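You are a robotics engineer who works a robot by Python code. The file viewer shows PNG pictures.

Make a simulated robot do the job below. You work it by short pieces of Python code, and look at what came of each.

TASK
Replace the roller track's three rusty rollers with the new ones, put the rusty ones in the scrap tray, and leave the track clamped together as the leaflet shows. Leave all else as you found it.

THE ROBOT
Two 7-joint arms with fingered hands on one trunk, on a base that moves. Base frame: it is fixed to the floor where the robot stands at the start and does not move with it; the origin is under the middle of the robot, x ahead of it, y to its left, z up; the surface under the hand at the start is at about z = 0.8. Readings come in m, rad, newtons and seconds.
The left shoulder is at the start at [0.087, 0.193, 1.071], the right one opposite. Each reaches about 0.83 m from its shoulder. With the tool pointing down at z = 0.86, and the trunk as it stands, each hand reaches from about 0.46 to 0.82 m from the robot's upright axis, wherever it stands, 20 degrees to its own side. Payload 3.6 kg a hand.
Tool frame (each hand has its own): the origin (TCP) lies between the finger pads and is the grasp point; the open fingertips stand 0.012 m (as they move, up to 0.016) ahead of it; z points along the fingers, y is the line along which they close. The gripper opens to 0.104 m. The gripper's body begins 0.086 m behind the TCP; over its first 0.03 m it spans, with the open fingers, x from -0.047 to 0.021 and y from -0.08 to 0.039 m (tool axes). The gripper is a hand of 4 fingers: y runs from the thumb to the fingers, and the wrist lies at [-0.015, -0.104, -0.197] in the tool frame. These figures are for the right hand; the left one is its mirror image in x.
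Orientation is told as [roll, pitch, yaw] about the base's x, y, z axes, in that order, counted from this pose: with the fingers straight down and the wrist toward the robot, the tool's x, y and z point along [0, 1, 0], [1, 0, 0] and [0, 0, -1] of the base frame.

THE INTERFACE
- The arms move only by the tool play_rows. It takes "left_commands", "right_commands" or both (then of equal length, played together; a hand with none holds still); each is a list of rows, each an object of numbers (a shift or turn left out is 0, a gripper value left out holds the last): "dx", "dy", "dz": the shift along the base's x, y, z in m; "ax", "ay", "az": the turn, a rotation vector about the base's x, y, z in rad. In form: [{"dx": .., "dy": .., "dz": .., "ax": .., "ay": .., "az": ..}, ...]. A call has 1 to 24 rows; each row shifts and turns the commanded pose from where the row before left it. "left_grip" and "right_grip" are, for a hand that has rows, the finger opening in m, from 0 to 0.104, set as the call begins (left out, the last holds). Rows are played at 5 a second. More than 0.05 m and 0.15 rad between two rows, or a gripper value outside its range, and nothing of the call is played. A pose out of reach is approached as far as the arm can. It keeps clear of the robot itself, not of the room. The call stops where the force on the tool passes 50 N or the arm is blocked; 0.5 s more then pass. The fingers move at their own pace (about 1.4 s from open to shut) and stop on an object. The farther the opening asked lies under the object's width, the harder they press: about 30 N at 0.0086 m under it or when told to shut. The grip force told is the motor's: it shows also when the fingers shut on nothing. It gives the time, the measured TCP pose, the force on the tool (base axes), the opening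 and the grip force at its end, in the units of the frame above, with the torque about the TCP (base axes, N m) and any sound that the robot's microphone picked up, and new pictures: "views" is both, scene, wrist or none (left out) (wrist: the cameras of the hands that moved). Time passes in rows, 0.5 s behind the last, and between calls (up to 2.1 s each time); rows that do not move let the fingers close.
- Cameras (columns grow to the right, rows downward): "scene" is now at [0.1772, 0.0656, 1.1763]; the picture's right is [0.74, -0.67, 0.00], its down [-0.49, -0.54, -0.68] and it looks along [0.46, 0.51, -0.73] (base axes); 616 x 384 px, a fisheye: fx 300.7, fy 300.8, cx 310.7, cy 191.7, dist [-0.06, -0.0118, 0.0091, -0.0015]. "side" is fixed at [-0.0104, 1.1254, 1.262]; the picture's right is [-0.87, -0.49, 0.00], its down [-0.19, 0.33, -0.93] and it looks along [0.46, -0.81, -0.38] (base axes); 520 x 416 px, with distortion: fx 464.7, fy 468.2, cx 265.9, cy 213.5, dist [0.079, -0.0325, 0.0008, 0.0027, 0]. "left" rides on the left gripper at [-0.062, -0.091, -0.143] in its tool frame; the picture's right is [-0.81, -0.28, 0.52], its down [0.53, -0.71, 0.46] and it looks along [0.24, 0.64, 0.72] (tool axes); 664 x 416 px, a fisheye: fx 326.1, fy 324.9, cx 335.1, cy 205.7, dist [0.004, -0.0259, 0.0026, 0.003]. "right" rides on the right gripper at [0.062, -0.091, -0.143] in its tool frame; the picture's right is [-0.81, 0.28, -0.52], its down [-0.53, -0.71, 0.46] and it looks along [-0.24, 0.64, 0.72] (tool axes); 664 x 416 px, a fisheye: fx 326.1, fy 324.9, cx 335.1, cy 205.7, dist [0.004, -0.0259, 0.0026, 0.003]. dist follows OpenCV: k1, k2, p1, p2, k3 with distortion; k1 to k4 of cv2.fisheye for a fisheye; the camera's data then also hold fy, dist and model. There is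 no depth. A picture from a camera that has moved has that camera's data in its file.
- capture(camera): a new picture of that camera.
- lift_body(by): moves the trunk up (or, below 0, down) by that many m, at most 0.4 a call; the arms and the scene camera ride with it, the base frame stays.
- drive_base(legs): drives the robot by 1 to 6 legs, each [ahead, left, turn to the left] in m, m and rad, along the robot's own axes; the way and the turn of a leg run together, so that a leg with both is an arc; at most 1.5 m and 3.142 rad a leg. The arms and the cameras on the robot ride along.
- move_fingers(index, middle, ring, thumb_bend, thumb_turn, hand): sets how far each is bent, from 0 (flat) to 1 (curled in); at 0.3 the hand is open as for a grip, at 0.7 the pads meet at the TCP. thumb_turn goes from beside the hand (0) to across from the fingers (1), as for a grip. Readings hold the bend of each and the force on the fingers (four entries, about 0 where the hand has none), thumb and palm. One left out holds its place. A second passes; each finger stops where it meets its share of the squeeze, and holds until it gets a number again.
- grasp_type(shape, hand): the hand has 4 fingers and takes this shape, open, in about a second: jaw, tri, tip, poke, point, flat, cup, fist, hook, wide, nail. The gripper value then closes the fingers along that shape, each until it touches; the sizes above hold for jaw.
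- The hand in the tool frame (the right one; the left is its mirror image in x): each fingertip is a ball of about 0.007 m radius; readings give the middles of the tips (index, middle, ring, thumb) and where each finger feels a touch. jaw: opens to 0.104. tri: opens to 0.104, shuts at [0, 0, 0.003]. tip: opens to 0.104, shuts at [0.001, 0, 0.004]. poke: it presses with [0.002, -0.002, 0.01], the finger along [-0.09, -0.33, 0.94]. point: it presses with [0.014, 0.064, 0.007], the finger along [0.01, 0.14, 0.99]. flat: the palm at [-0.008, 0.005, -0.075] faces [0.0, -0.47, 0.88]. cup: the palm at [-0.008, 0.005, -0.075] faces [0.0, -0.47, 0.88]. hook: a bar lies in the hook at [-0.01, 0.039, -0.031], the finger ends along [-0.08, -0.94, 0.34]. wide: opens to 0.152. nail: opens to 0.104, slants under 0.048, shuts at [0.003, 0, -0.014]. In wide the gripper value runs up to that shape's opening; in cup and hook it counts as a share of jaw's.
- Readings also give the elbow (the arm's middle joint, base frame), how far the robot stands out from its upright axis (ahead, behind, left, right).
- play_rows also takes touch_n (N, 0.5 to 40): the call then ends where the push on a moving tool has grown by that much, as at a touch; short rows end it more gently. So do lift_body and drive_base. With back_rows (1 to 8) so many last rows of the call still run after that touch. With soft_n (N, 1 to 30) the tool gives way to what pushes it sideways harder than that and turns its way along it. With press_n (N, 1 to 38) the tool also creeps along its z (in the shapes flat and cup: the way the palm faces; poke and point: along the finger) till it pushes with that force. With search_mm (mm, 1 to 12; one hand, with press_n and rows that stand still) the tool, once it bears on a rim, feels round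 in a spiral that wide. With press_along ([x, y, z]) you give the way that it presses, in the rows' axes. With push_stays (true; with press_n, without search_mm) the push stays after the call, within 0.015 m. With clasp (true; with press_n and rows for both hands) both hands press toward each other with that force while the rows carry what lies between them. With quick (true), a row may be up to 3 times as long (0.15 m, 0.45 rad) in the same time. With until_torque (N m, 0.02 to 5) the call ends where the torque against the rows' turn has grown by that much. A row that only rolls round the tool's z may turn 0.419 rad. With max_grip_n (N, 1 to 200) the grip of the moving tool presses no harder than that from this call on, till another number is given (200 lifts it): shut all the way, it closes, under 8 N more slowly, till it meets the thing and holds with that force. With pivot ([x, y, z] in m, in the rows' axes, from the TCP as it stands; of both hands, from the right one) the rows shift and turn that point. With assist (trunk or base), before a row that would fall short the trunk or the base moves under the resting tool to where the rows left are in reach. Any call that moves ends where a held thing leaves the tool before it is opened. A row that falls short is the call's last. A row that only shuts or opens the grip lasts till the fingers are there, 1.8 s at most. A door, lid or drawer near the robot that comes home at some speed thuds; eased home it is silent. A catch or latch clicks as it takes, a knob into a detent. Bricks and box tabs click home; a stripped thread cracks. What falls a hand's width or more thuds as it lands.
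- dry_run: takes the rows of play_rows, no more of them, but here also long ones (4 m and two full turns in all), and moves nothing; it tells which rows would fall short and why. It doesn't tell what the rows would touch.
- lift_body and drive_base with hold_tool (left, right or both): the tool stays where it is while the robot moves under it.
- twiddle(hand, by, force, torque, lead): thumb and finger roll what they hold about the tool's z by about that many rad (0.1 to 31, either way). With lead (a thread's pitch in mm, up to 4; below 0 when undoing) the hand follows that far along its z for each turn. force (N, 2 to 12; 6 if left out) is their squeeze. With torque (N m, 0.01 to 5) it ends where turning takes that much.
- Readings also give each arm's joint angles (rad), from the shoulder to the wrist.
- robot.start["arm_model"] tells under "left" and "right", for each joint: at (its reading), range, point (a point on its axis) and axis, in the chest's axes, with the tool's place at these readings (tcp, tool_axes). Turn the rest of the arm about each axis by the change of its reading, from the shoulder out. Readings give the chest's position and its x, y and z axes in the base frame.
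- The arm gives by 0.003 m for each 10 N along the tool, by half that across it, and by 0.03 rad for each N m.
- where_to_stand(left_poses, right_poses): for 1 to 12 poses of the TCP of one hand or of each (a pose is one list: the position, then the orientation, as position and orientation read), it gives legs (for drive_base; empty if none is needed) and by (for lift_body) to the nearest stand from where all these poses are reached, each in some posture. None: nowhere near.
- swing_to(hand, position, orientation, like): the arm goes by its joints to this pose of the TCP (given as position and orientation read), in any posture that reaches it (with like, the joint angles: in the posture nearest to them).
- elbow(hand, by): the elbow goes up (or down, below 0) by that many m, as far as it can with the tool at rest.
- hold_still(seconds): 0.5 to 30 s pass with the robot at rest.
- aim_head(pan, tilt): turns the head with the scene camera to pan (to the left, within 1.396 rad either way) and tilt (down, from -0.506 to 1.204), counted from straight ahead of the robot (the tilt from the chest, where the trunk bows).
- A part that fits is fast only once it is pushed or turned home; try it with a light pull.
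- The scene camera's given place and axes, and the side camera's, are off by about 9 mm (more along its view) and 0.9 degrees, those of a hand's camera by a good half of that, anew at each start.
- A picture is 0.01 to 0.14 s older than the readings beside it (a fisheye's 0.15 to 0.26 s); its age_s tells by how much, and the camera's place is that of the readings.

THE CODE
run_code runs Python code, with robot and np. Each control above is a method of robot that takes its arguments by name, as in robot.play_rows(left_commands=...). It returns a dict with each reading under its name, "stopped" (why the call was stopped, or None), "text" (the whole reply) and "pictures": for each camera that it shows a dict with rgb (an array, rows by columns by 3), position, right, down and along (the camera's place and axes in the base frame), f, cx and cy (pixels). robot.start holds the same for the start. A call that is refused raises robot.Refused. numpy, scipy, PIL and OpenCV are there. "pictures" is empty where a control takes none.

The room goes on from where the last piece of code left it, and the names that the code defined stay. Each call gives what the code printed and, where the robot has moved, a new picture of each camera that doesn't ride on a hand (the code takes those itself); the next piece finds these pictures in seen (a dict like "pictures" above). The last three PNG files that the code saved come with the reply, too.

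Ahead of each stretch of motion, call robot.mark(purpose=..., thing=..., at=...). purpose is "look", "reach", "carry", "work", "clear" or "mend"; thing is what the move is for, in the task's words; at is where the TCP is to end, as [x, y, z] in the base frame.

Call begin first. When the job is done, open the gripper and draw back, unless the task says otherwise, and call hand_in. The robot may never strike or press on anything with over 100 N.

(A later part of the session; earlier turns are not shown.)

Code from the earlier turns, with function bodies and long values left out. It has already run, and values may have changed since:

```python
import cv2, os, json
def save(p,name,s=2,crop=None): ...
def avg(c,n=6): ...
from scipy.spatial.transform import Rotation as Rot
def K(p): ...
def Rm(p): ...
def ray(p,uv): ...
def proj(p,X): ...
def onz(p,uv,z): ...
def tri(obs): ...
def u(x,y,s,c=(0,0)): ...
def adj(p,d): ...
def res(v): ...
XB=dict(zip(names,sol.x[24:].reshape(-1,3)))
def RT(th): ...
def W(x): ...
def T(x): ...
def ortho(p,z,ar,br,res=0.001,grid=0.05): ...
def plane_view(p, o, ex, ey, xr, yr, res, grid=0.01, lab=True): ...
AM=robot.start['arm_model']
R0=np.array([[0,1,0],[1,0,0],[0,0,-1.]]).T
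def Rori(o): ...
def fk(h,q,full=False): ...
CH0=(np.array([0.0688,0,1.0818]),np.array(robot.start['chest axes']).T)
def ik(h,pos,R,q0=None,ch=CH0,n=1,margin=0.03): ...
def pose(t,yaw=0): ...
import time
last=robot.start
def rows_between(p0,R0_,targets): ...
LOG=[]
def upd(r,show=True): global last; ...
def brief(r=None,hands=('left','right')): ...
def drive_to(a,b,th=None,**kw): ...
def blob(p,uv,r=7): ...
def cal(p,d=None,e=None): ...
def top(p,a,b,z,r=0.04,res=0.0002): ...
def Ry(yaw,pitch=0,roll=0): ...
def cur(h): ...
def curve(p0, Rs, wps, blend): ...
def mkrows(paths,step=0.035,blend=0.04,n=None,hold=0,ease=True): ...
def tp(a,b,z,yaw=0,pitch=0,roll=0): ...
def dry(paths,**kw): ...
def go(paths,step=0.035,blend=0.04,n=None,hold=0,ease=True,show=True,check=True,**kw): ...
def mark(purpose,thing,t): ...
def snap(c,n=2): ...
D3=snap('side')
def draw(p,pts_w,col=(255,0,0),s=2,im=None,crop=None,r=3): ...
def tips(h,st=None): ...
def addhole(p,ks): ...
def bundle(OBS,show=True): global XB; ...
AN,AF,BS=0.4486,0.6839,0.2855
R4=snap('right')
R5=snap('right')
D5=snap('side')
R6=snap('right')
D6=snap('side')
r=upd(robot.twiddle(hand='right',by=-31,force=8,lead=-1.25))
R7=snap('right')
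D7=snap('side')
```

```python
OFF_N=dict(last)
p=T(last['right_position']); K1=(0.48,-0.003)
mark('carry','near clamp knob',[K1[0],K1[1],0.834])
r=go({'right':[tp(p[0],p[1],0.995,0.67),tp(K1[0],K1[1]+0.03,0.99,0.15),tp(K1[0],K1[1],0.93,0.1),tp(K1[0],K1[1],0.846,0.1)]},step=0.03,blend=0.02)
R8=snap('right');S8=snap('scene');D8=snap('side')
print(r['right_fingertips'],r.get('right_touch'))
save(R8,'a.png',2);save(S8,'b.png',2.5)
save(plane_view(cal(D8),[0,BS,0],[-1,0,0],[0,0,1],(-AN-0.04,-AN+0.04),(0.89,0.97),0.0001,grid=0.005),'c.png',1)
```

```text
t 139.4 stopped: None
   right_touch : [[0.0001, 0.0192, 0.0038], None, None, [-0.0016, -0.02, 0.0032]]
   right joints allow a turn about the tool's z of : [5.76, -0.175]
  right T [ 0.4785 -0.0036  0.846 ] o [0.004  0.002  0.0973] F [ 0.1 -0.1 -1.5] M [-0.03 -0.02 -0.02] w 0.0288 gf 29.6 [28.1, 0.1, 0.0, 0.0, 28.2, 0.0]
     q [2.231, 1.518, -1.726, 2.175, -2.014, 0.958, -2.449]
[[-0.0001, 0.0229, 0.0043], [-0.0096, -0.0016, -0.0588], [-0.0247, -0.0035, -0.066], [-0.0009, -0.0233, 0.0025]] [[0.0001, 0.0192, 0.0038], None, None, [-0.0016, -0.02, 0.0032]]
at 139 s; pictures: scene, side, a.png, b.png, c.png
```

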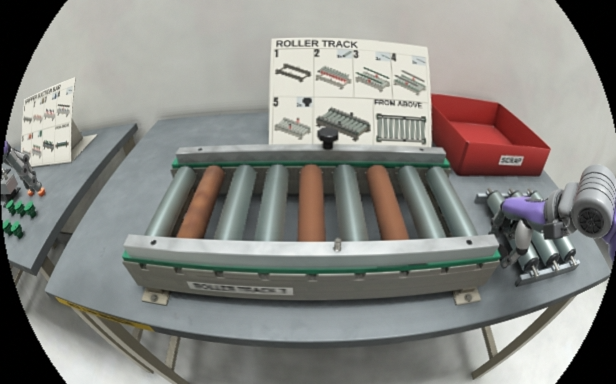

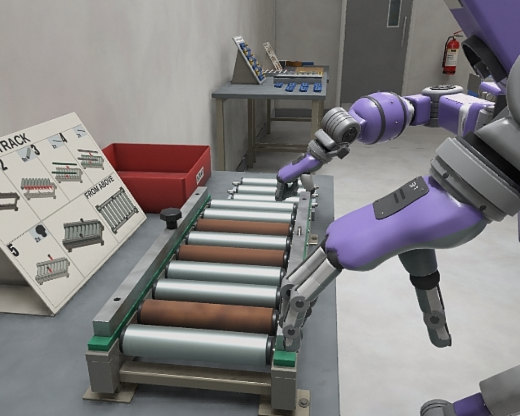

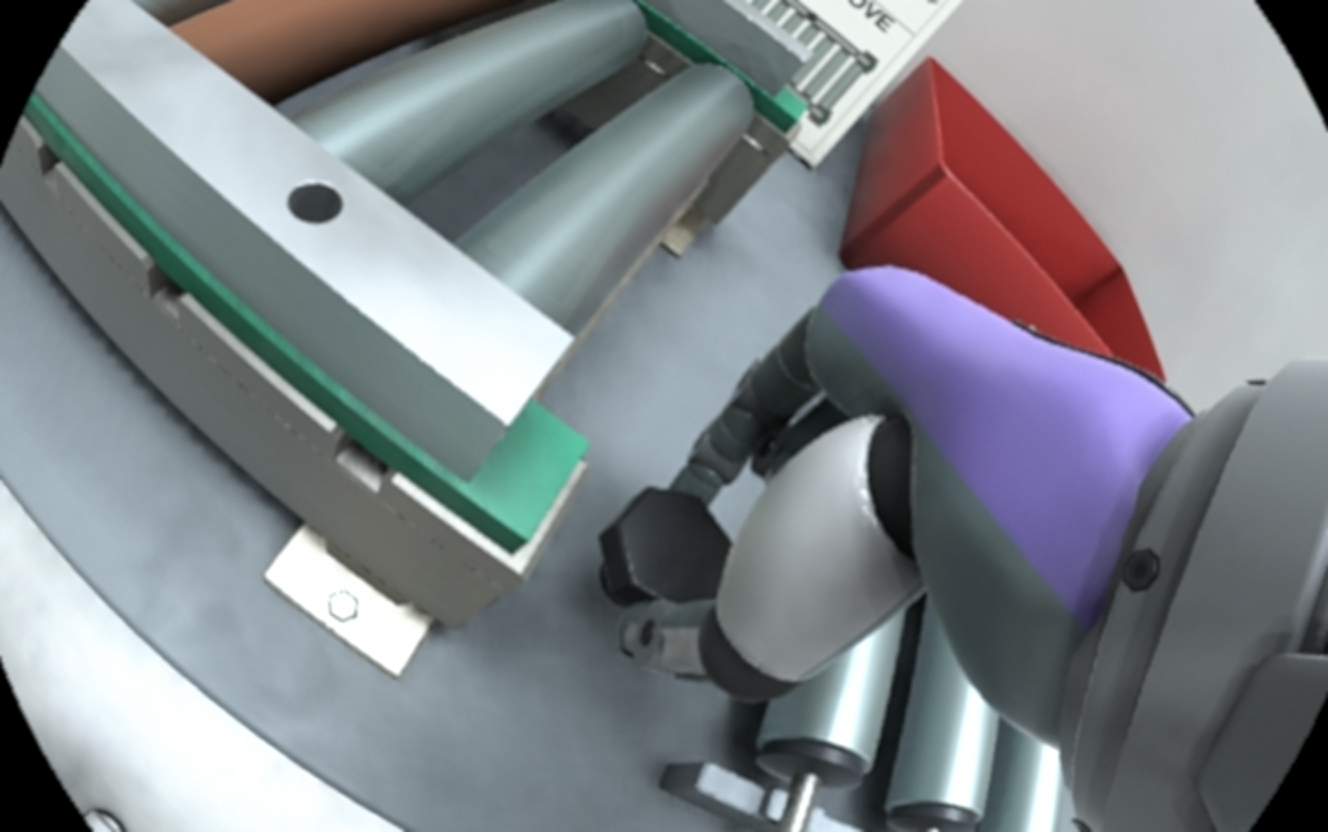

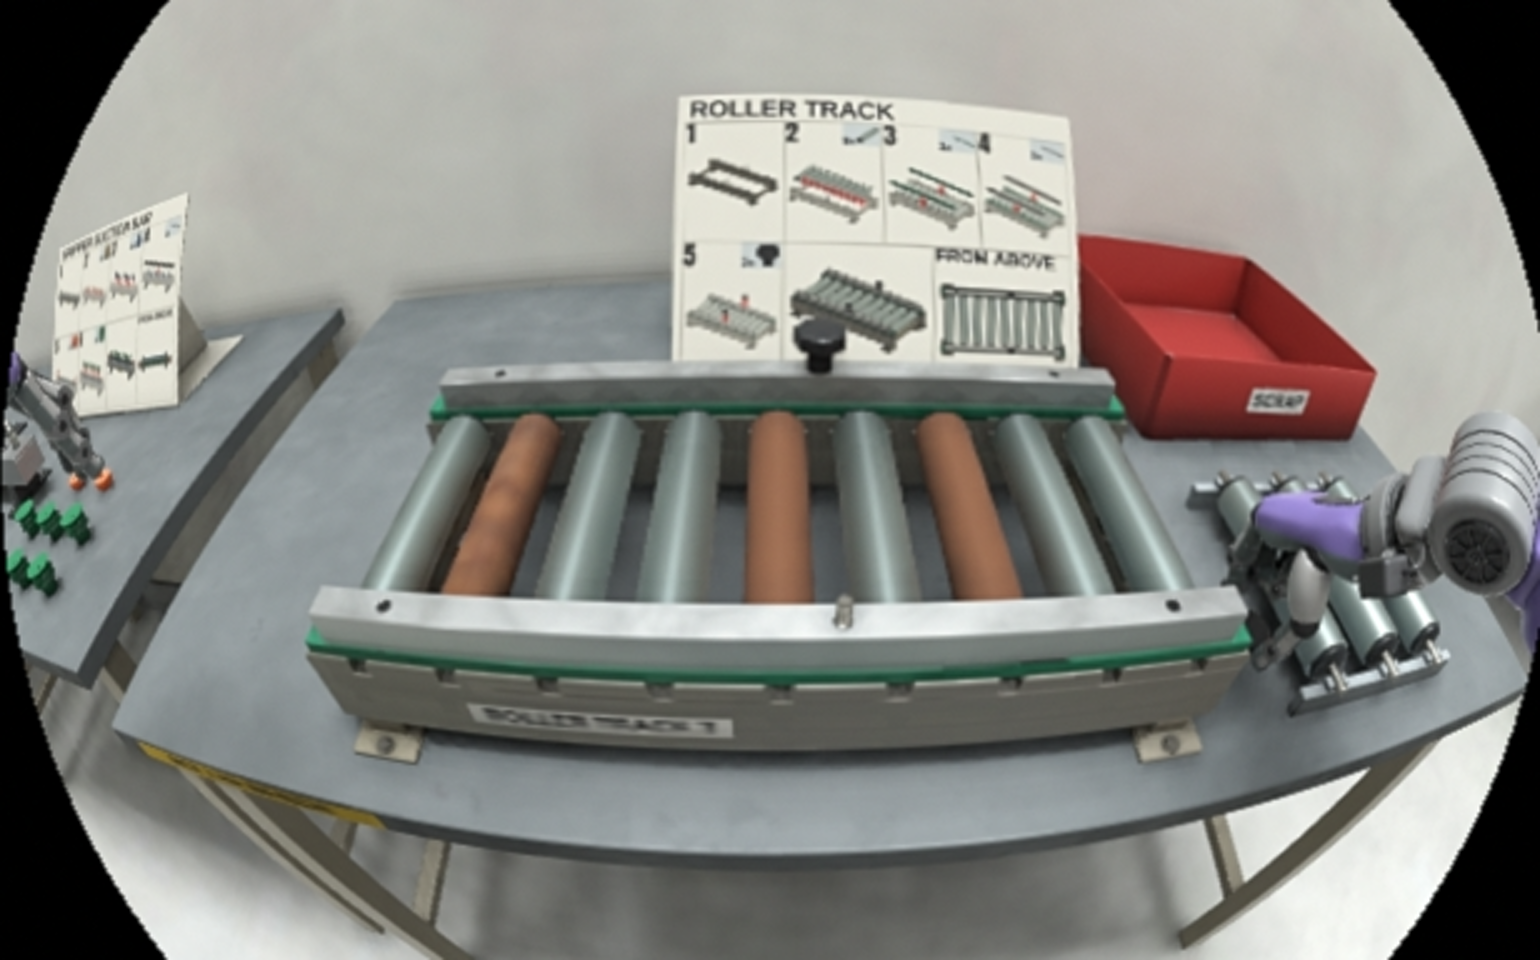

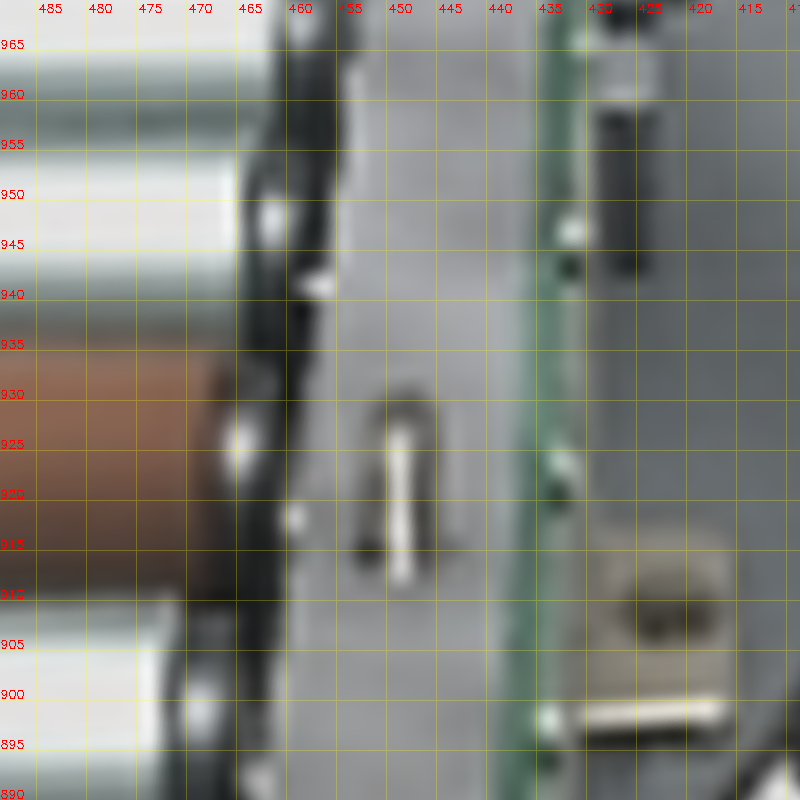

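```python
def down(h,dz,step=0.002,touch=2.0,**kw):
    n=int(np.ceil(abs(dz)/step)); hs=[h] if isinstance(h,str) else h
    r=robot.play_rows(**{x+'_commands':[dict(dz=float(-dz/n))]*n for x in hs},touch_n=touch,**kw); upd(r,False); brief(r,hs); return r
r=down('right',0.018,0.002,2.0,max_grip_n=8)
print(r['right_fingertips'])
R9=snap('right')
save(np.hstack([draw(p,[XB['near knob']],s=5,crop=(250,190,400,350)) for p in [R8,R9]]),'a.png',1)
```

```text
t 142.1 stopped: stopped in row 9 (right hand): the force on the tool changed by as much as was asked; the commanded pose now lies on the row's line, as far along as the tool got
   right_touch : [[0.0004, 0.0181, 0.0043], None, None, [-0.0003, -0.0209, 0.0032]]
   right joints allow a turn about the tool's z of : [5.76, -0.175]
   stopped in row 9 (right hand) : the force on the tool changed by as much as was asked; the commanded pose now lies on the row's line, as far along as the tool got
  right T [ 0.4789 -0.0021  0.8284] o [0.004  0.002  0.0973] F [ 0.1 -0.   1.5] M [-0.02  0.01 -0.02] w 0.0326 gf 8.1 [7.8, 0.0, 0.1, 0.0, 8.0, 0.1]
     q [2.19, 1.508, -1.766, 2.162, -2.077, 0.902, -2.416]
[[0.0001, 0.0224, 0.0037], [-0.0096, -0.0016, -0.0588], [-0.0247, -0.0035, -0.066], [0.0004, -0.0263, 0.0029]]
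at 142 s; pictures: scene, side, a.png
```

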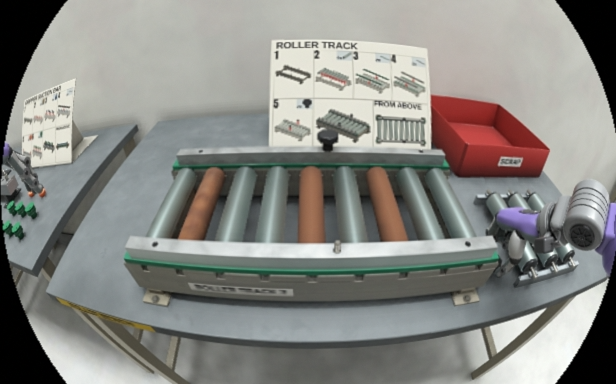

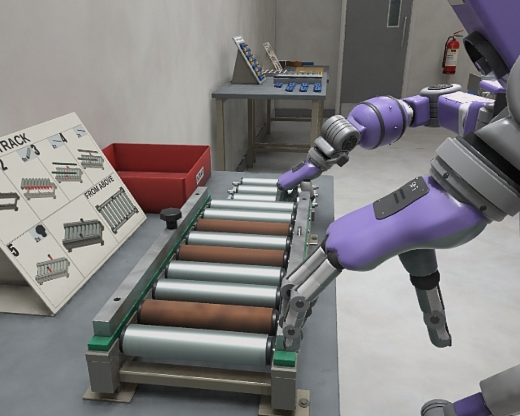

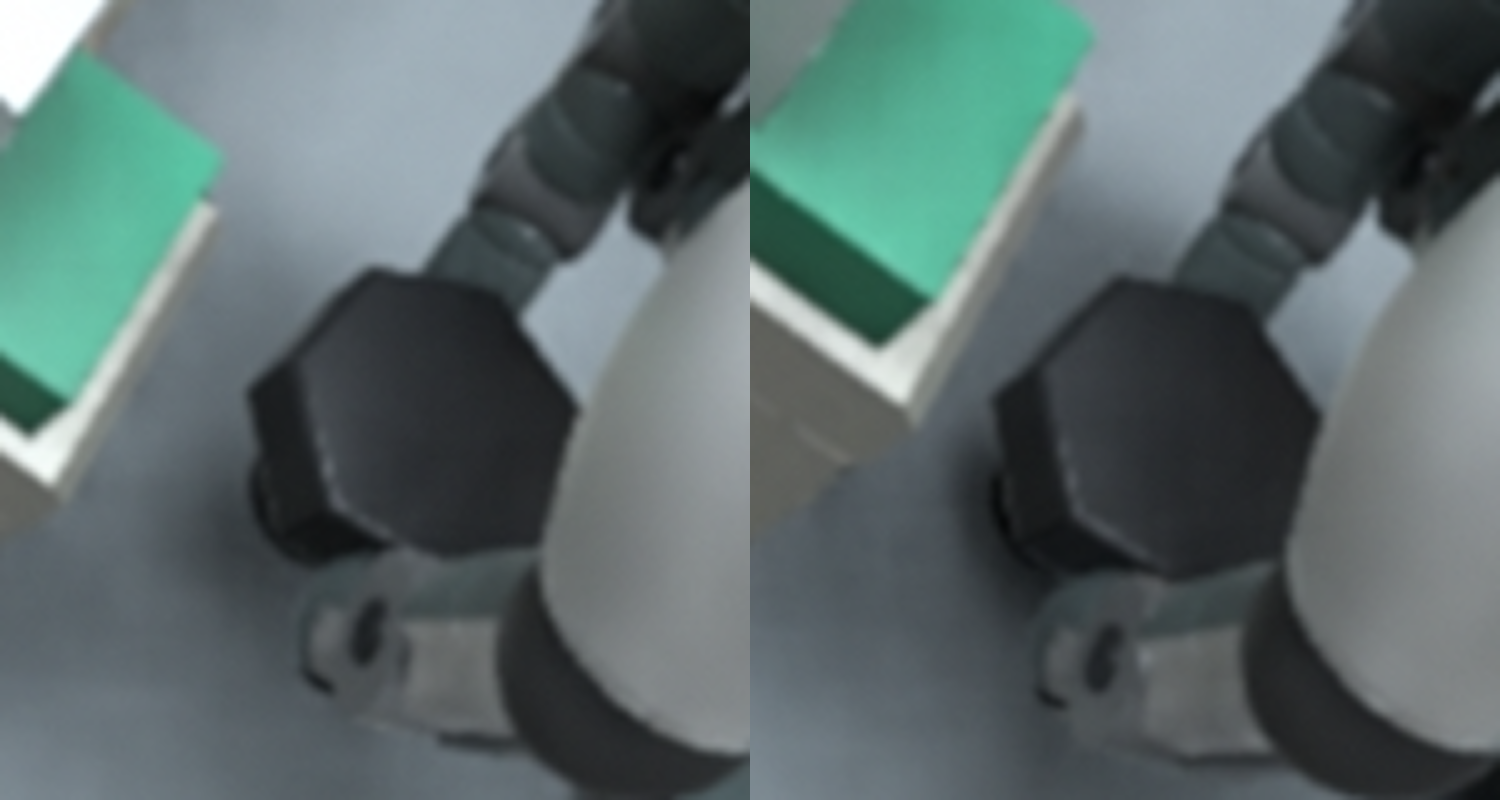

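```python
SET_N=dict(last); p=T(last['right_position'])
mark('clear','near clamp knob',[0.50,-0.003,0.96])
r=upd(robot.play_rows(right_commands=[dict(dx=0.0)]*3,right_grip=0.054),False); brief(r,['right'])
R10=snap('right')
r=go({'right':[tp(p[0],p[1],0.87,0.1),tp(0.50,-0.003,0.96,0.0)]},step=0.03,blend=0.02)
R11=snap('right')
save(R10,'a.png',2);save(R11,'b.png',2)
```

```text
t 143.8 stopped: None
   left_mean force : [0.01, -0.19, 0.01]
   right_mean force : [-0.07, 0.02, 0.2]
   right joints allow a turn about the tool's z of : [5.76, -0.175]
  right T [ 0.4789 -0.0021  0.8281] o [0.004  0.002  0.0973] F [ 0.4  0.5 -0.2] M [ 0.01 -0.02  0.02] w 0.054 gf 0.0 [0.0, 0.1, 0.0, 0.0, 0.0, 0.0]
     q [2.19, 1.508, -1.766, 2.162, -2.077, 0.902, -2.416]
t 145.8 stopped: None
   right joints allow a turn about the tool's z of : [4.538, -0.349]
  right T [ 0.5009 -0.0052  0.96  ] o [ 0.001  -0.002   0.0013] F [ 0.4  0.  -0.1] M [ 0.   -0.02  0.  ] w 0.0539 gf 0.0 [0.0, 0.0, 0.1, 0.1, 0.1, 0.1]
     q [2.368, 1.415, -1.503, 2.087, -1.817, 1.279, -2.445]
at 146 s; pictures: scene, side, a.png, b.png
```

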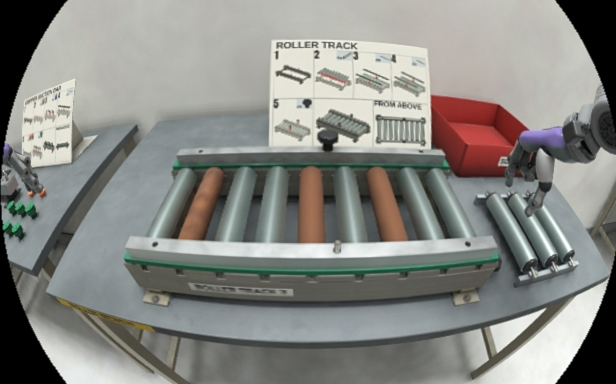

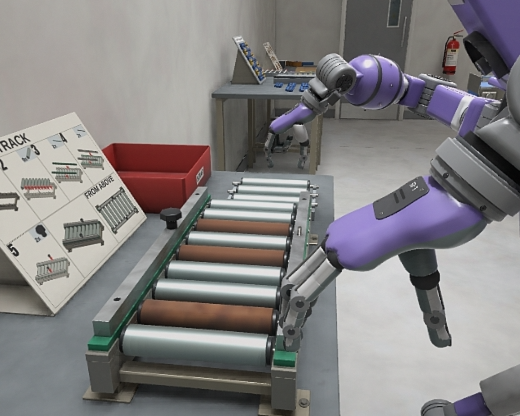

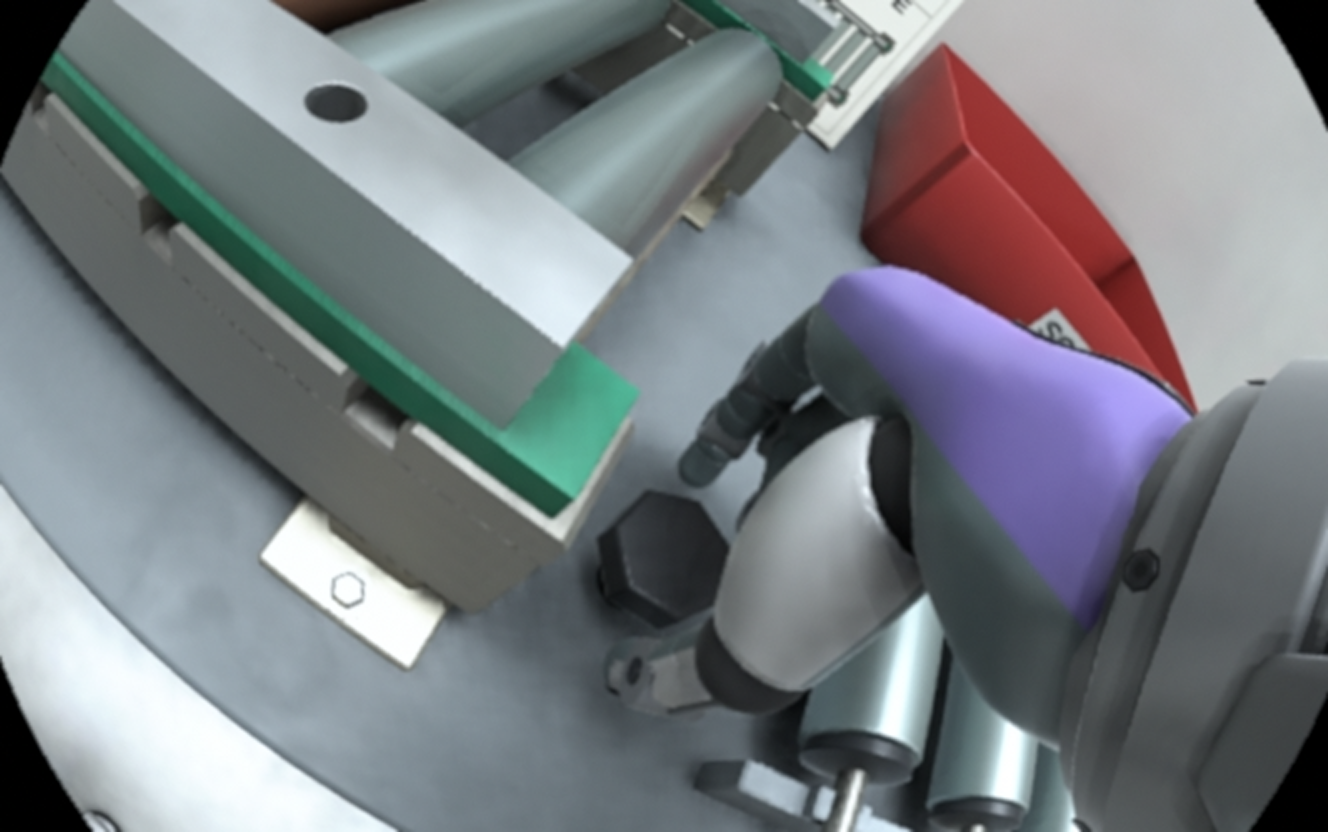

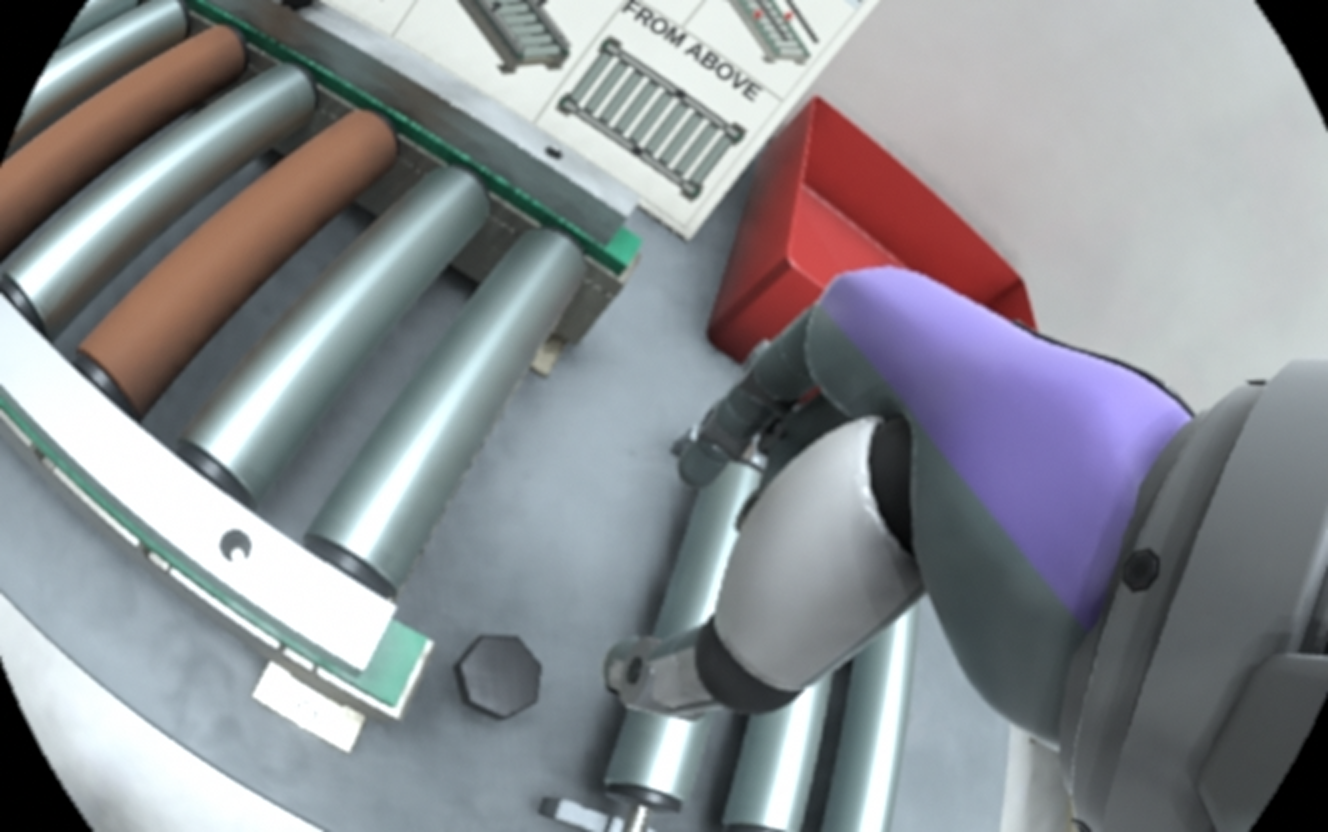

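```python
def rodr(ax,t):
    Kx=np.array([[0,-ax[2],ax[1]],[ax[2],0,-ax[0]],[-ax[1],ax[0],0]]); return np.eye(3)+np.sin(t)*Kx+(1-np.cos(t))*Kx@Kx
AX={h:np.array(AM[h]['axis'])/np.linalg.norm(AM[h]['axis'],axis=1)[:,None] for h in AM}; PT={h:np.array(AM[h]['point']) for h in AM}
def fk(h,q,full=False):
    m=AM[h]; R=np.eye(3); t=np.zeros(3); pts_=[];axs=[]
    for i in range(7):
        ax=AX[h][i]; p=PT[h][i]; pts_.append(R@p+t); axs.append(R@ax)
        Ri=rodr(ax,q[i]-m['at'][i]); t=R@(p-Ri@p)+t; R=R@Ri
    pos=R@np.array(m['tcp'])+t; Rt=R@np.array(m['tool_axes']).T
    return (pos,Rt,np.array(pts_),np.array(axs)) if full else (pos,Rt)
def wrap(x): return (x+np.pi)%(2*np.pi)-np.pi
def manifold(h,pos,R,ch=CH0):
    # self-motion curve, limits ignored; returns list of (q,elbow) over all branches within limits
    pc=ch[1].T@(np.array(pos)-ch[0]); Rc=ch[1].T@R; rg=np.array(AM[h]['range']); out=[]
    def corr(q,it=60):
        for _ in range(it):
            p,Rt,ps,ax=fk(h,q,True); E=Rc@Rt.T
            e=np.r_[pc-p,0.3*cv2.Rodrigues(E)[0].ravel()]
            J=np.r_[np.cross(ax,p-ps).T,0.3*ax.T]
            if np.linalg.norm(e)<1e-4: return q,J,ps
            dq=J.T@np.linalg.solve(J@J.T+1e-5*np.eye(6),e); q=q+dq*min(1,0.4/np.abs(dq).max()); q[3]=np.clip(q[3],0.3,3.0)
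        return None,None,None
    q,J,ps=corr(np.array([2.3,0.8,-1.4,1.8,-1.8,1.3,-2.0]))
    if q is None: return []
    prev=None
    for k in range(90):
        n=np.linalg.svd(J)[2][-1]
        if prev is not None and n@prev<0: n=-n
        prev=n; q2,J2,ps2=corr(q+0.18*n,10)
        if q2 is None: break
        q,J,ps=q2,J2,ps2
        for sf in (0,1):
            for wf in (0,1):
                x=q.copy()
                if sf: x[0]+=np.pi; x[1]=np.pi-x[1]; x[2]+=np.pi
                if wf: x[4]+=np.pi; x[5]=-x[5]; x[6]+=np.pi
                mid=rg.mean(1); x=wrap(x-mid)+mid
                mg=np.minimum(x-rg[:,0],rg[:,1]-x)
                if mg.min()>0: out.append((x,ch[1]@ps[3]+ch[0],np.delete(mg,3).min(),('A' if x[1]<np.pi/2 else 'B')+('+' if x[5]>0 else '-')))
    return out
def Rrel(yaw): return RT(yaw)@R0
def report(h,x,y,z,yaw):
    o=manifold(h,[x,y,z],Rrel(yaw)); print(h,(round(x,3),round(y,3),z,yaw),len(o))
    for br in ['A+','A-','B+','B-']:
        s=[t for t in o if t[3]==br and t[1][2]>z+0.12 and (t[1][1]*(1 if h=='left' else -1))>0.15]
        if s:
            b=max(s,key=lambda t:t[2]); print('    ',br,len(s),'margin %.2f'%b[2],b[0].round(2),b[1].round(2))
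q=np.array([0.375,1.323,1.045,2.244,1.545,-1.796,0.466]); x=q.copy(); x[0]+=np.pi;x[1]=np.pi-x[1];x[2]+=np.pi; y=q.copy(); y[4]+=np.pi;y[5]*=-1;y[6]+=np.pi
print(fk('left',q)[0],fk('left',x)[0],fk('left',y)[0])
x,y,h=last['robot x, y, heading']; print(T([x,y,0]))
for a in [(0.684,-0.04,0.944,0),(0.684,-0.04,0.944,-0.8),(0.684,-0.04,0.944,-1.6),(0.684,-0.04,0.944,0.8),(0.447,0.2,0.89,0),(0.684,0.2,0.89,0),(0.775,0.2,0.82,0),(0.775,0.2,0.96,0),(0.62,0.36,0.83,0)]: report('left',*a)
for a in [(0.565-0.11,0.495-0.2,0.88,1.57),(0.455,0.115,0.88,1.57),(0.455,0.0,0.88,1.57),(0.435,-0.285,0.83,1.57),(0.435,-0.425,0.83,1.57),(0.72,-0.39,0.83,0),(0.72,-0.39,0.97,0)]: report('right',*a)
```

```text
[0.2748 0.386  0.1229] [0.2748 0.3859 0.1229] [0.2747 0.386  0.1228]
[0.0011 0.3258 0.    ]
left (0.684, -0.04, 0.944, 0) 59
     A+ 18 margin 0.51 [ 2.31  0.11 -1.57  1.08 -2.    1.3  -2.11] [0.4  0.2  1.11]
     A- 18 margin 0.51 [ 2.31  0.11 -1.57  1.08  1.14 -1.3   1.03] [0.4  0.2  1.11]
left (0.684, -0.04, 0.944, -0.8) 58
     A+ 6 margin 0.17 [ 2.62  0.06 -2.34  0.94 -0.57  0.7   2.84] [0.38 0.19 1.19]
     A- 15 margin 0.59 [ 2.31  0.19 -1.6   0.94  1.72 -1.01 -0.05] [0.39 0.22 1.11]
left (0.684, -0.04, 0.944, -1.6) 0
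left (0.684, -0.04, 0.944, 0.8) 42
left (0.447, 0.2, 0.89, 0) 100
     A+ 18 margin 0.64 [ 2.33  1.22 -1.68  2.45 -2.12  1.35 -1.84] [0.22 0.48 1.09]
     A- 18 margin 0.64 [ 2.33  1.22 -1.68  2.45  1.02 -1.35  1.3 ] [0.22 0.48 1.09]
     B+ 26 margin 0.61 [-0.46  1.96  1.08  2.45 -2.1   1.24 -1.77] [0.22 0.47 1.13]
     B- 26 margin 0.61 [-0.46  1.96  1.08  2.45  1.04 -1.24  1.37] [0.22 0.47 1.13]
left (0.684, 0.2, 0.89, 0) 94
     A+ 20 margin 0.67 [ 2.26  0.72 -1.66  1.41 -1.95  1.07 -2.33] [0.34 0.38 1.09]
     A- 20 margin 0.82 [ 2.15  0.72 -1.48  1.41  1.11 -1.15  0.77] [0.34 0.38 1.07]
     B+ 14 margin 0.14 [-0.91  2.42  1.53  1.41 -1.97  1.09 -2.34] [0.34 0.38 1.08]
     B- 14 margin 0.14 [-0.91  2.42  1.53  1.41  1.17 -1.09  0.8 ] [0.34 0.38 1.08]
left (0.775, 0.2, 0.82, 0) 128
     A+ 37 margin 0.26 [ 2.17  0.33 -1.87  0.64 -1.57  0.78 -2.74] [0.39 0.27 1.06]
     A- 51 margin 0.74 [ 2.09  0.34 -1.61  0.64  1.35 -0.86  0.39] [0.39 0.27 1.05]
left (0.775, 0.2, 0.96, 0) 129
     A+ 37 margin 0.21 [ 2.47 -0.19  2.16  0.57  1.18  0.94  2.78] [0.39 0.16 1.15]
     A- 37 margin 0.71 [ 2.25  0.3  -1.33  0.57  1.22 -1.16  0.27] [0.39 0.26 1.1 ]
left (0.62, 0.36, 0.83, 0) 157
     A+ 25 margin 0.47 [ 2.44  1.1  -2.09  1.55 -1.8   0.73 -2.53] [0.25 0.46 1.1 ]
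     A- 25 margin 1.03 [ 1.88  1.13 -1.31  1.55  1.16 -0.98  0.5 ] [0.24 0.46 1.03]
     B+ 31 margin 0.49 [-0.61  2.07  0.92  1.55 -1.77  0.67 -2.51] [0.25 0.45 1.11]
     B- 32 margin 0.49 [-0.61  2.07  0.92  1.55  1.38 -0.67  0.63] [0.25 0.45 1.11]
right (0.455, 0.295, 0.88, 1.57) 40
right (0.455, 0.115, 0.88, 1.57) 84
     A+ 37 margin 0.36 [ 2.61  0.22 -2.09  1.73 -0.83  0.53  2.63] [ 0.37 -0.24  1.19]
     A- 29 margin 0.74 [ 2.19  0.33 -1.58  1.73  1.73 -0.94 -0.22] [ 0.39 -0.27  1.08]
right (0.455, 0.0, 0.88, 1.57) 82
     A+ 18 margin 0.42 [ 2.55  0.61 -2.02  1.91 -0.99  0.68  2.55] [ 0.34 -0.35  1.16]
     A- 16 margin 0.89 [ 2.02  0.67 -1.36  1.91  1.72 -1.11 -0.38] [ 0.35 -0.36  1.04]
     B+ 8 margin 0.10 [-0.94  2.46  1.55  1.91 -1.3   0.96  2.72] [ 0.35 -0.37  1.08]
     B- 8 margin 0.10 [-0.94  2.46  1.55  1.91  1.84 -0.96 -0.42] [ 0.35 -0.37  1.08]
right (0.435, -0.285, 0.83, 1.57) 110
     A+ 29 margin 0.81 [ 2.14  1.35 -1.67  1.81 -0.99  1.19  1.87] [ 0.18 -0.49  1.06]
     A- 29 margin 0.76 [ 1.91  1.35 -1.41  1.81  2.1  -1.24 -1.24] [ 0.18 -0.49  1.05]
     B+ 18 margin 0.70 [-0.45  1.86  0.8   1.81 -0.83  1.07  1.77] [ 0.19 -0.49  1.11]
     B- 13 margin 0.59 [-0.56  1.83  0.94  1.81  2.27 -1.1  -1.35] [ 0.19 -0.49  1.1 ]
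right (0.435, -0.425, 0.83, 1.57) 112
     A+ 36 margin 0.57 [ 2.37  1.4  -1.95  1.39 -0.85  1.44  1.45] [ 0.17 -0.5   1.08]
     A- 34 margin 0.57 [ 2.37  1.4  -1.95  1.39  2.29 -1.44 -1.69] [ 0.17 -0.5   1.08]
     B+ 20 margin 0.68 [-0.27  1.85  0.51  1.39 -0.65  1.33  1.33] [ 0.18 -0.49  1.11]
     B- 16 margin 0.51 [-0.56  1.77  0.91  1.39  2.35 -1.4  -1.73] [ 0.17 -0.49  1.09]
right (0.72, -0.39, 0.83, 0) 124
     A+ 38 margin 0.43 [2.28 0.03 2.06 0.83 1.71 0.89 2.1 ] [ 0.4  -0.23  1.09]
     A- 73 margin 1.03 [ 1.93  0.76 -1.19  0.83  1.27 -0.97  0.04] [ 0.33 -0.39  1.02]
     B+ 2 margin 0.02 [-0.68  2.55  0.48  0.83 -0.56  0.51  2.94] [ 0.35 -0.36  1.12]
     B- 11 margin 0.19 [-0.93  2.38  1.27  0.83  1.74 -0.75  0.06] [ 0.33 -0.39  1.07]
right (0.72, -0.39, 0.97, 0) 139
     A+ 25 margin 0.45 [2.51 0.05 1.99 0.76 1.49 1.07 2.29] [ 0.38 -0.23  1.16]
     A- 37 margin 0.76 [ 2.21  0.72 -1.19  0.75  1.29 -1.22  0.  ] [ 0.34 -0.38  1.09]
     B+ 1 margin 0.01 [-0.46  2.55  0.54  0.75 -0.66  0.81  2.99] [ 0.33 -0.35  1.18]
     B- 13 margin 0.16 [-0.78  2.4   1.54  0.75  1.58 -1.1   0.02] [ 0.33 -0.38  1.12]
at 146 s; pictures: none, as the robot has not moved
```

```python
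def chest(st=None):
    st=st or last; return (np.array(st['chest position']),np.array(st['chest axes']).T)
def best_q(h,tgt,br='A-',near=None):
    o=[t for t in manifold(h,tgt[0],tgt[1],chest()) if t[3]==br]
    if near is not None: return min(o,key=lambda t:np.linalg.norm(t[0]-near))[0]
    return max(o,key=lambda t:t[2])[0]
def jpath(h,q0,q1,n=11):
    ch=chest()
    for s in np.linspace(0,1,n):
        p,R,ps,ax=fk(h,np.array(q0)*(1-s)+np.array(q1)*s,True)
        print('%.1f'%s,T(ch[1]@p+ch[0]).round(3),'z',T((ch[1]@R)[:,2]).round(2),'elbow',T(ch[1]@ps[3]+ch[0]).round(2),'wrist',T(ch[1]@ps[5]+ch[0]).round(2))
tg=tp(AF-0.02,BS+0.03,1.01,-0.5)
qL=best_q('left',tg,near=np.array([2.2,0.3,-1.4,1.0,1.5,-1.2,0.4])); print(qL)
jpath('left',last['left_joint angles'],qL)
dry({'left':[tp(0.5,0.55,1.02,-0.2),tg,tp(AF,BS,0.944,-0.5)]})
```

```text
[ 2.3201  0.3142 -1.3727  1.2148  1.3586 -1.2617  0.4357]
0.0 [0.372 0.707 1.028] z [-0. -0. -1.] elbow [0.09 0.82 1.02] wrist [0.27 0.72 1.23]
0.1 [0.4   0.703 1.006] z [ 0.   -0.19 -0.98] elbow [0.11 0.82 0.98] wrist [0.3  0.75 1.2 ]
0.2 [0.436 0.685 0.985] z [-0.01 -0.35 -0.94] elbow [0.14 0.8  0.96] wrist [0.33 0.77 1.16]
0.3 [0.476 0.651 0.969] z [-0.04 -0.47 -0.88] elbow [0.17 0.79 0.94] wrist [0.38 0.76 1.14]
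0.4 [0.517 0.602 0.96 ] z [-0.09 -0.55 -0.83] elbow [0.22 0.76 0.93] wrist [0.43 0.74 1.12]
0.5 [0.553 0.542 0.959] z [-0.15 -0.57 -0.81] elbow [0.26 0.74 0.93] wrist [0.48 0.69 1.11]
0.6 [0.582 0.477 0.964] z [-0.2  -0.54 -0.82] elbow [0.3  0.71 0.95] wrist [0.53 0.63 1.12]
0.7 [0.604 0.415 0.971] z [-0.22 -0.46 -0.86] elbow [0.34 0.68 0.98] wrist [0.56 0.56 1.14]
0.8 [0.621 0.364 0.979] z [-0.2  -0.34 -0.92] elbow [0.37 0.65 1.03] wrist [0.57 0.49 1.16]
0.9 [0.639 0.329 0.99 ] z [-0.13 -0.18 -0.97] elbow [0.39 0.62 1.07] wrist [0.58 0.43 1.18]
1.0 [0.664 0.315 1.01 ] z [ 0. -0. -1.] elbow [0.39 0.58 1.13] wrist [0.58 0.38 1.21]
DRY ['left hand would fall short: row 17, 18, 19, 20, 21, 22 (row 17: joint 2 at its end (1 is at the shoulder); short by 0.02 m and 0.017 rad; another posture of the arm reaches the last pose; with assist the robot looks for a place from which the rows are in reach)']
at 146 s; pictures: scene, side
```

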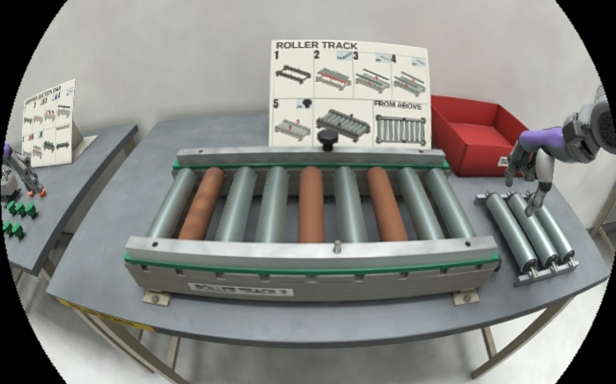

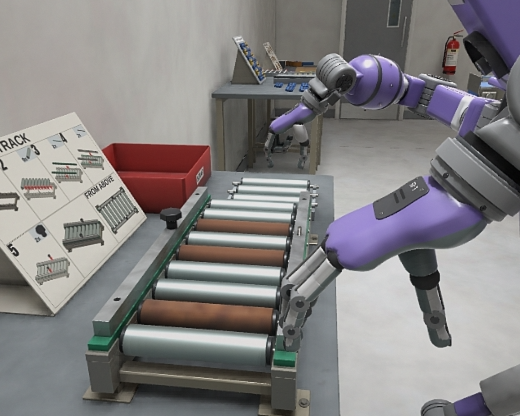

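```python
def ori_of(R): return [float(x) for x in Rot.from_matrix(R@R0.T).as_euler('xyz')]
def swing(h,tg,q):
    r=robot.swing_to(hand=h,position=[float(x) for x in tg[0]],orientation=ori_of(tg[1]),like=[float(x) for x in q]); upd(r,False); brief(r,[h]); return r
mark('reach','far clamp knob',[AF,BS,0.972])
upd(robot.grasp_type(shape='tip',hand='left'),False)
tg=tp(AF-0.02,BS+0.03,1.02,-0.5)
swing('left',tg,qL)
r=go({'left':[tp(AF,BS,0.972,-0.5)]},left_grip=0.056,step=0.02)
L12=snap('left');S12=snap('scene')
pp=list(tips('left'))+[XB[k] for k in XB]
save(draw(L12,pp),'a.png',1)
save(draw(L12,[XB['far knob'],tips('left')[0]],s=10,crop=(300,215,400,345)),'b.png',1)
```

```text
t 150.7 stopped: None
  left T [0.664  0.3149 1.021 ] o [ 0.003   0.     -0.4957] F [-0.7 -0.2  0.5] M [-0.01  0.01  0.03] w 0.0984 gf 0.0 [0.1, 0.0, 0.0, 0.0, 0.0, 0.0]
     q [2.267, 0.297, -1.271, 1.206, 1.285, -1.325, 0.421]
t 152.1 stopped: None
   left joints allow a turn about the tool's z of : [0.698, -1.222]
  left T [0.684  0.286  0.9712] o [ 0.002   0.003  -0.5047] F [ 0.6  0.6 -0.1] M [-0.01 -0.01 -0.01] w 0.054 gf 0.1 [0.0, 0.0, 0.0, 0.0, 0.1, 0.0]
     q [2.208, 0.194, -1.292, 1.079, 1.232, -1.244, 0.387]
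at 152 s; pictures: scene, side, a.png, b.png
```

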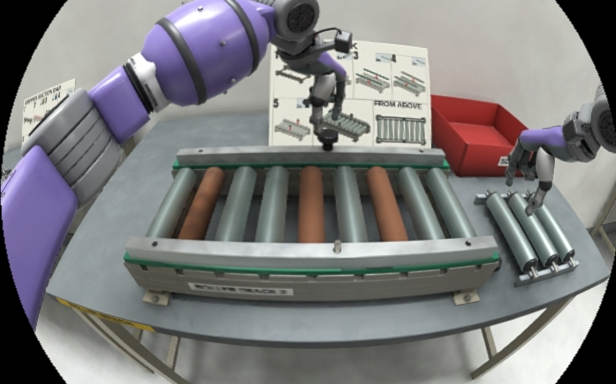

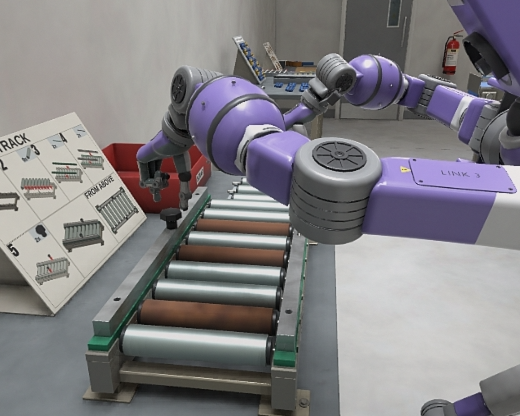

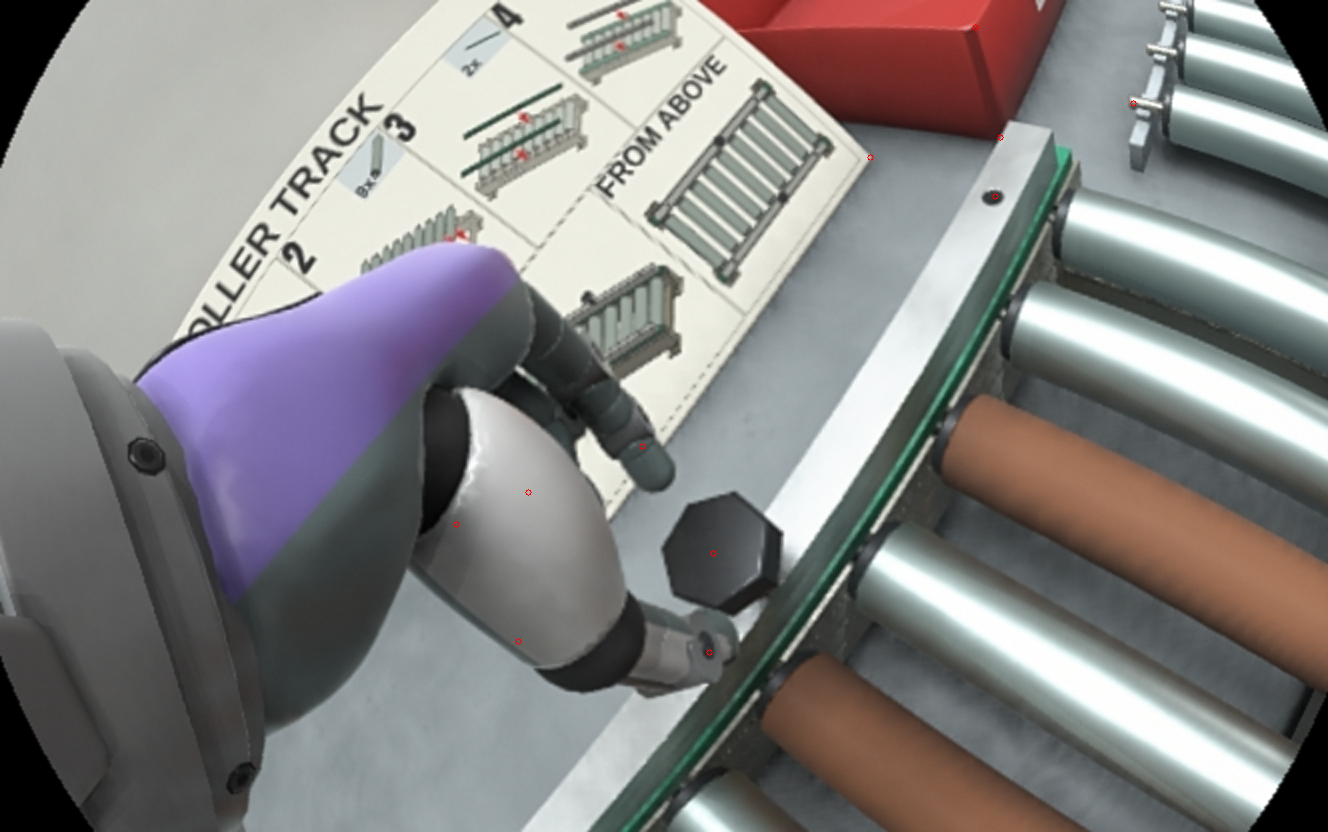

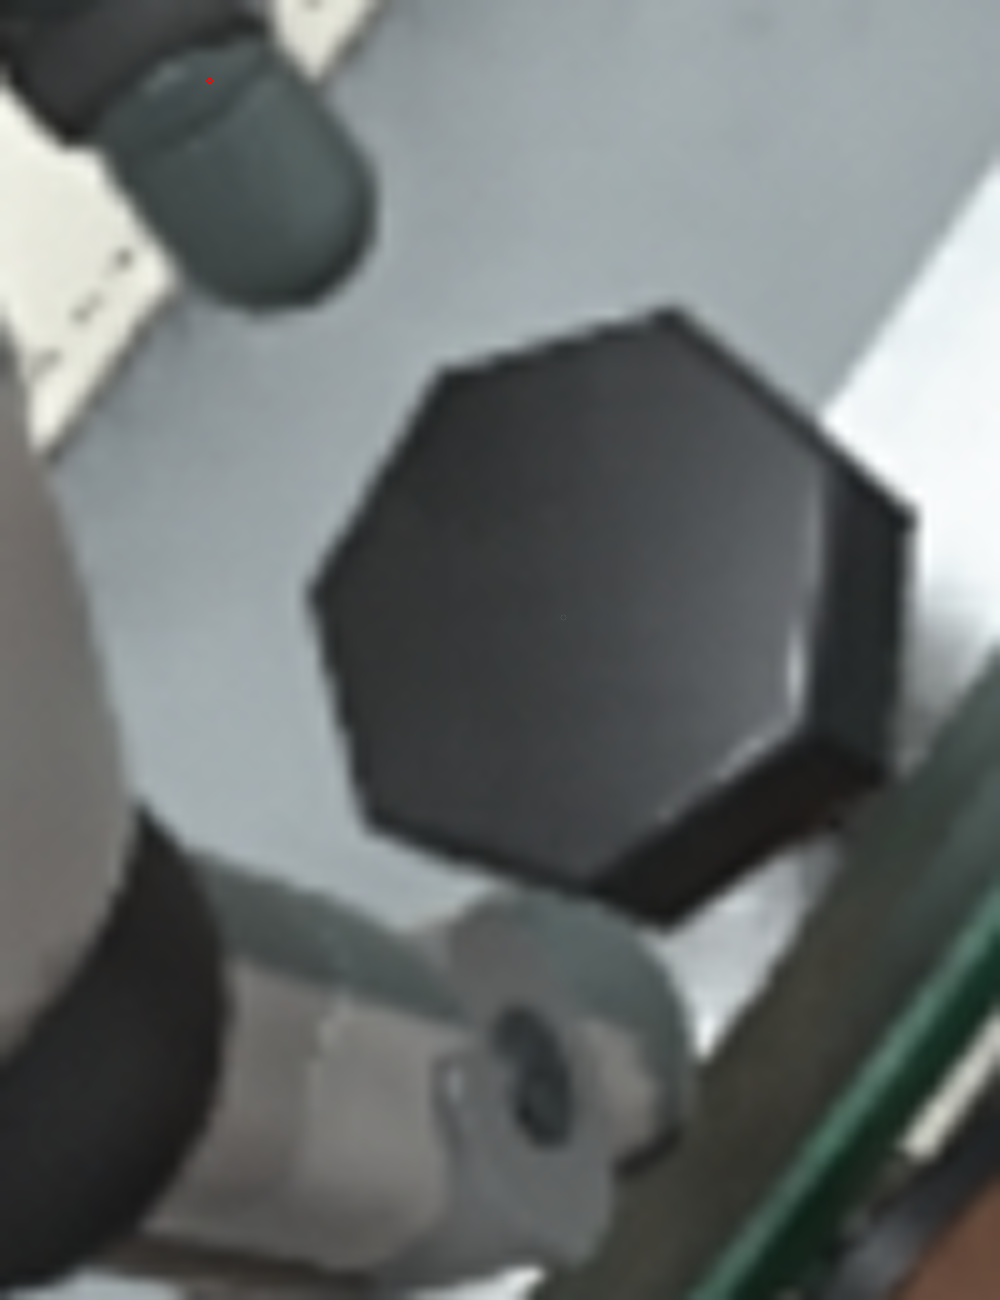

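```python
r=robot.capture(camera='left'); print(r.keys()); print(r['text'][:1500]); print(last['left_fingertips'],last['left_bend'])
```

```text
dict_keys(['stopped', 'text', 'taken', 'pictures'])
taken
[[0.0011, 0.0329, 0.0038], [0.0089, -0.0038, -0.0472], [0.0246, -0.0072, -0.0551], [0.0008, -0.037, 0.0026]] [0.49, 0.93, 0.95, 0.49, 1.0]
at 152 s; pictures: none, as the robot has not moved
```

```python
r=upd(robot.hold_still(seconds=0.5)); print(r['left_fingertips'],r['left_bend'])
L12=snap('left')
pp=list(tips('left'))+[XB[k] for k in XB]
save(draw(L12,[XB['far knob'],tips('left')[0],tips('left')[3]],s=10,crop=(300,215,400,345)),'b.png',1)
save(np.hstack([draw(p,list(tips('right',p['state'])),s=6,crop=(280,200,400,360)) for p in [R10,R11]]),'a.png',1)
```

```text
t 152.6 stopped: None
   left_mean force : [-0.35, 0.18, -0.12]
   right_mean force : [0.01, -0.4, 0.08]
  left T [0.6837 0.2861 0.9712] o [ 0.002   0.003  -0.5047] F [-0.  -1.1 -0.4] M [-0.   -0.01  0.02] w 0.0545 gf 0.0 [0.1, 0.1, 0.1, 0.1, 0.0, 0.0]
     q [2.208, 0.195, -1.292, 1.08, 1.232, -1.243, 0.387]
  right T [ 0.5007 -0.0052  0.9601] o [-0.001  -0.002   0.0013] F [-0.3 -0.5  0.8] M [ 0.02 -0.01 -0.02] w 0.0539 gf 0.1 [0.1, 0.1, 0.0, 0.0, 0.0, 0.1]
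     q [2.365, 1.415, -1.496, 2.087, -1.815, 1.283, -2.447]
[[-0.0005, 0.0353, 0.004], [0.0089, -0.0038, -0.0472], [0.0246, -0.0072, -0.0551], [0.0008, -0.037, 0.0026]] [0.48, 0.93, 0.95, 0.5, 1.0]
at 153 s; pictures: scene, side, b.png, a.png
```

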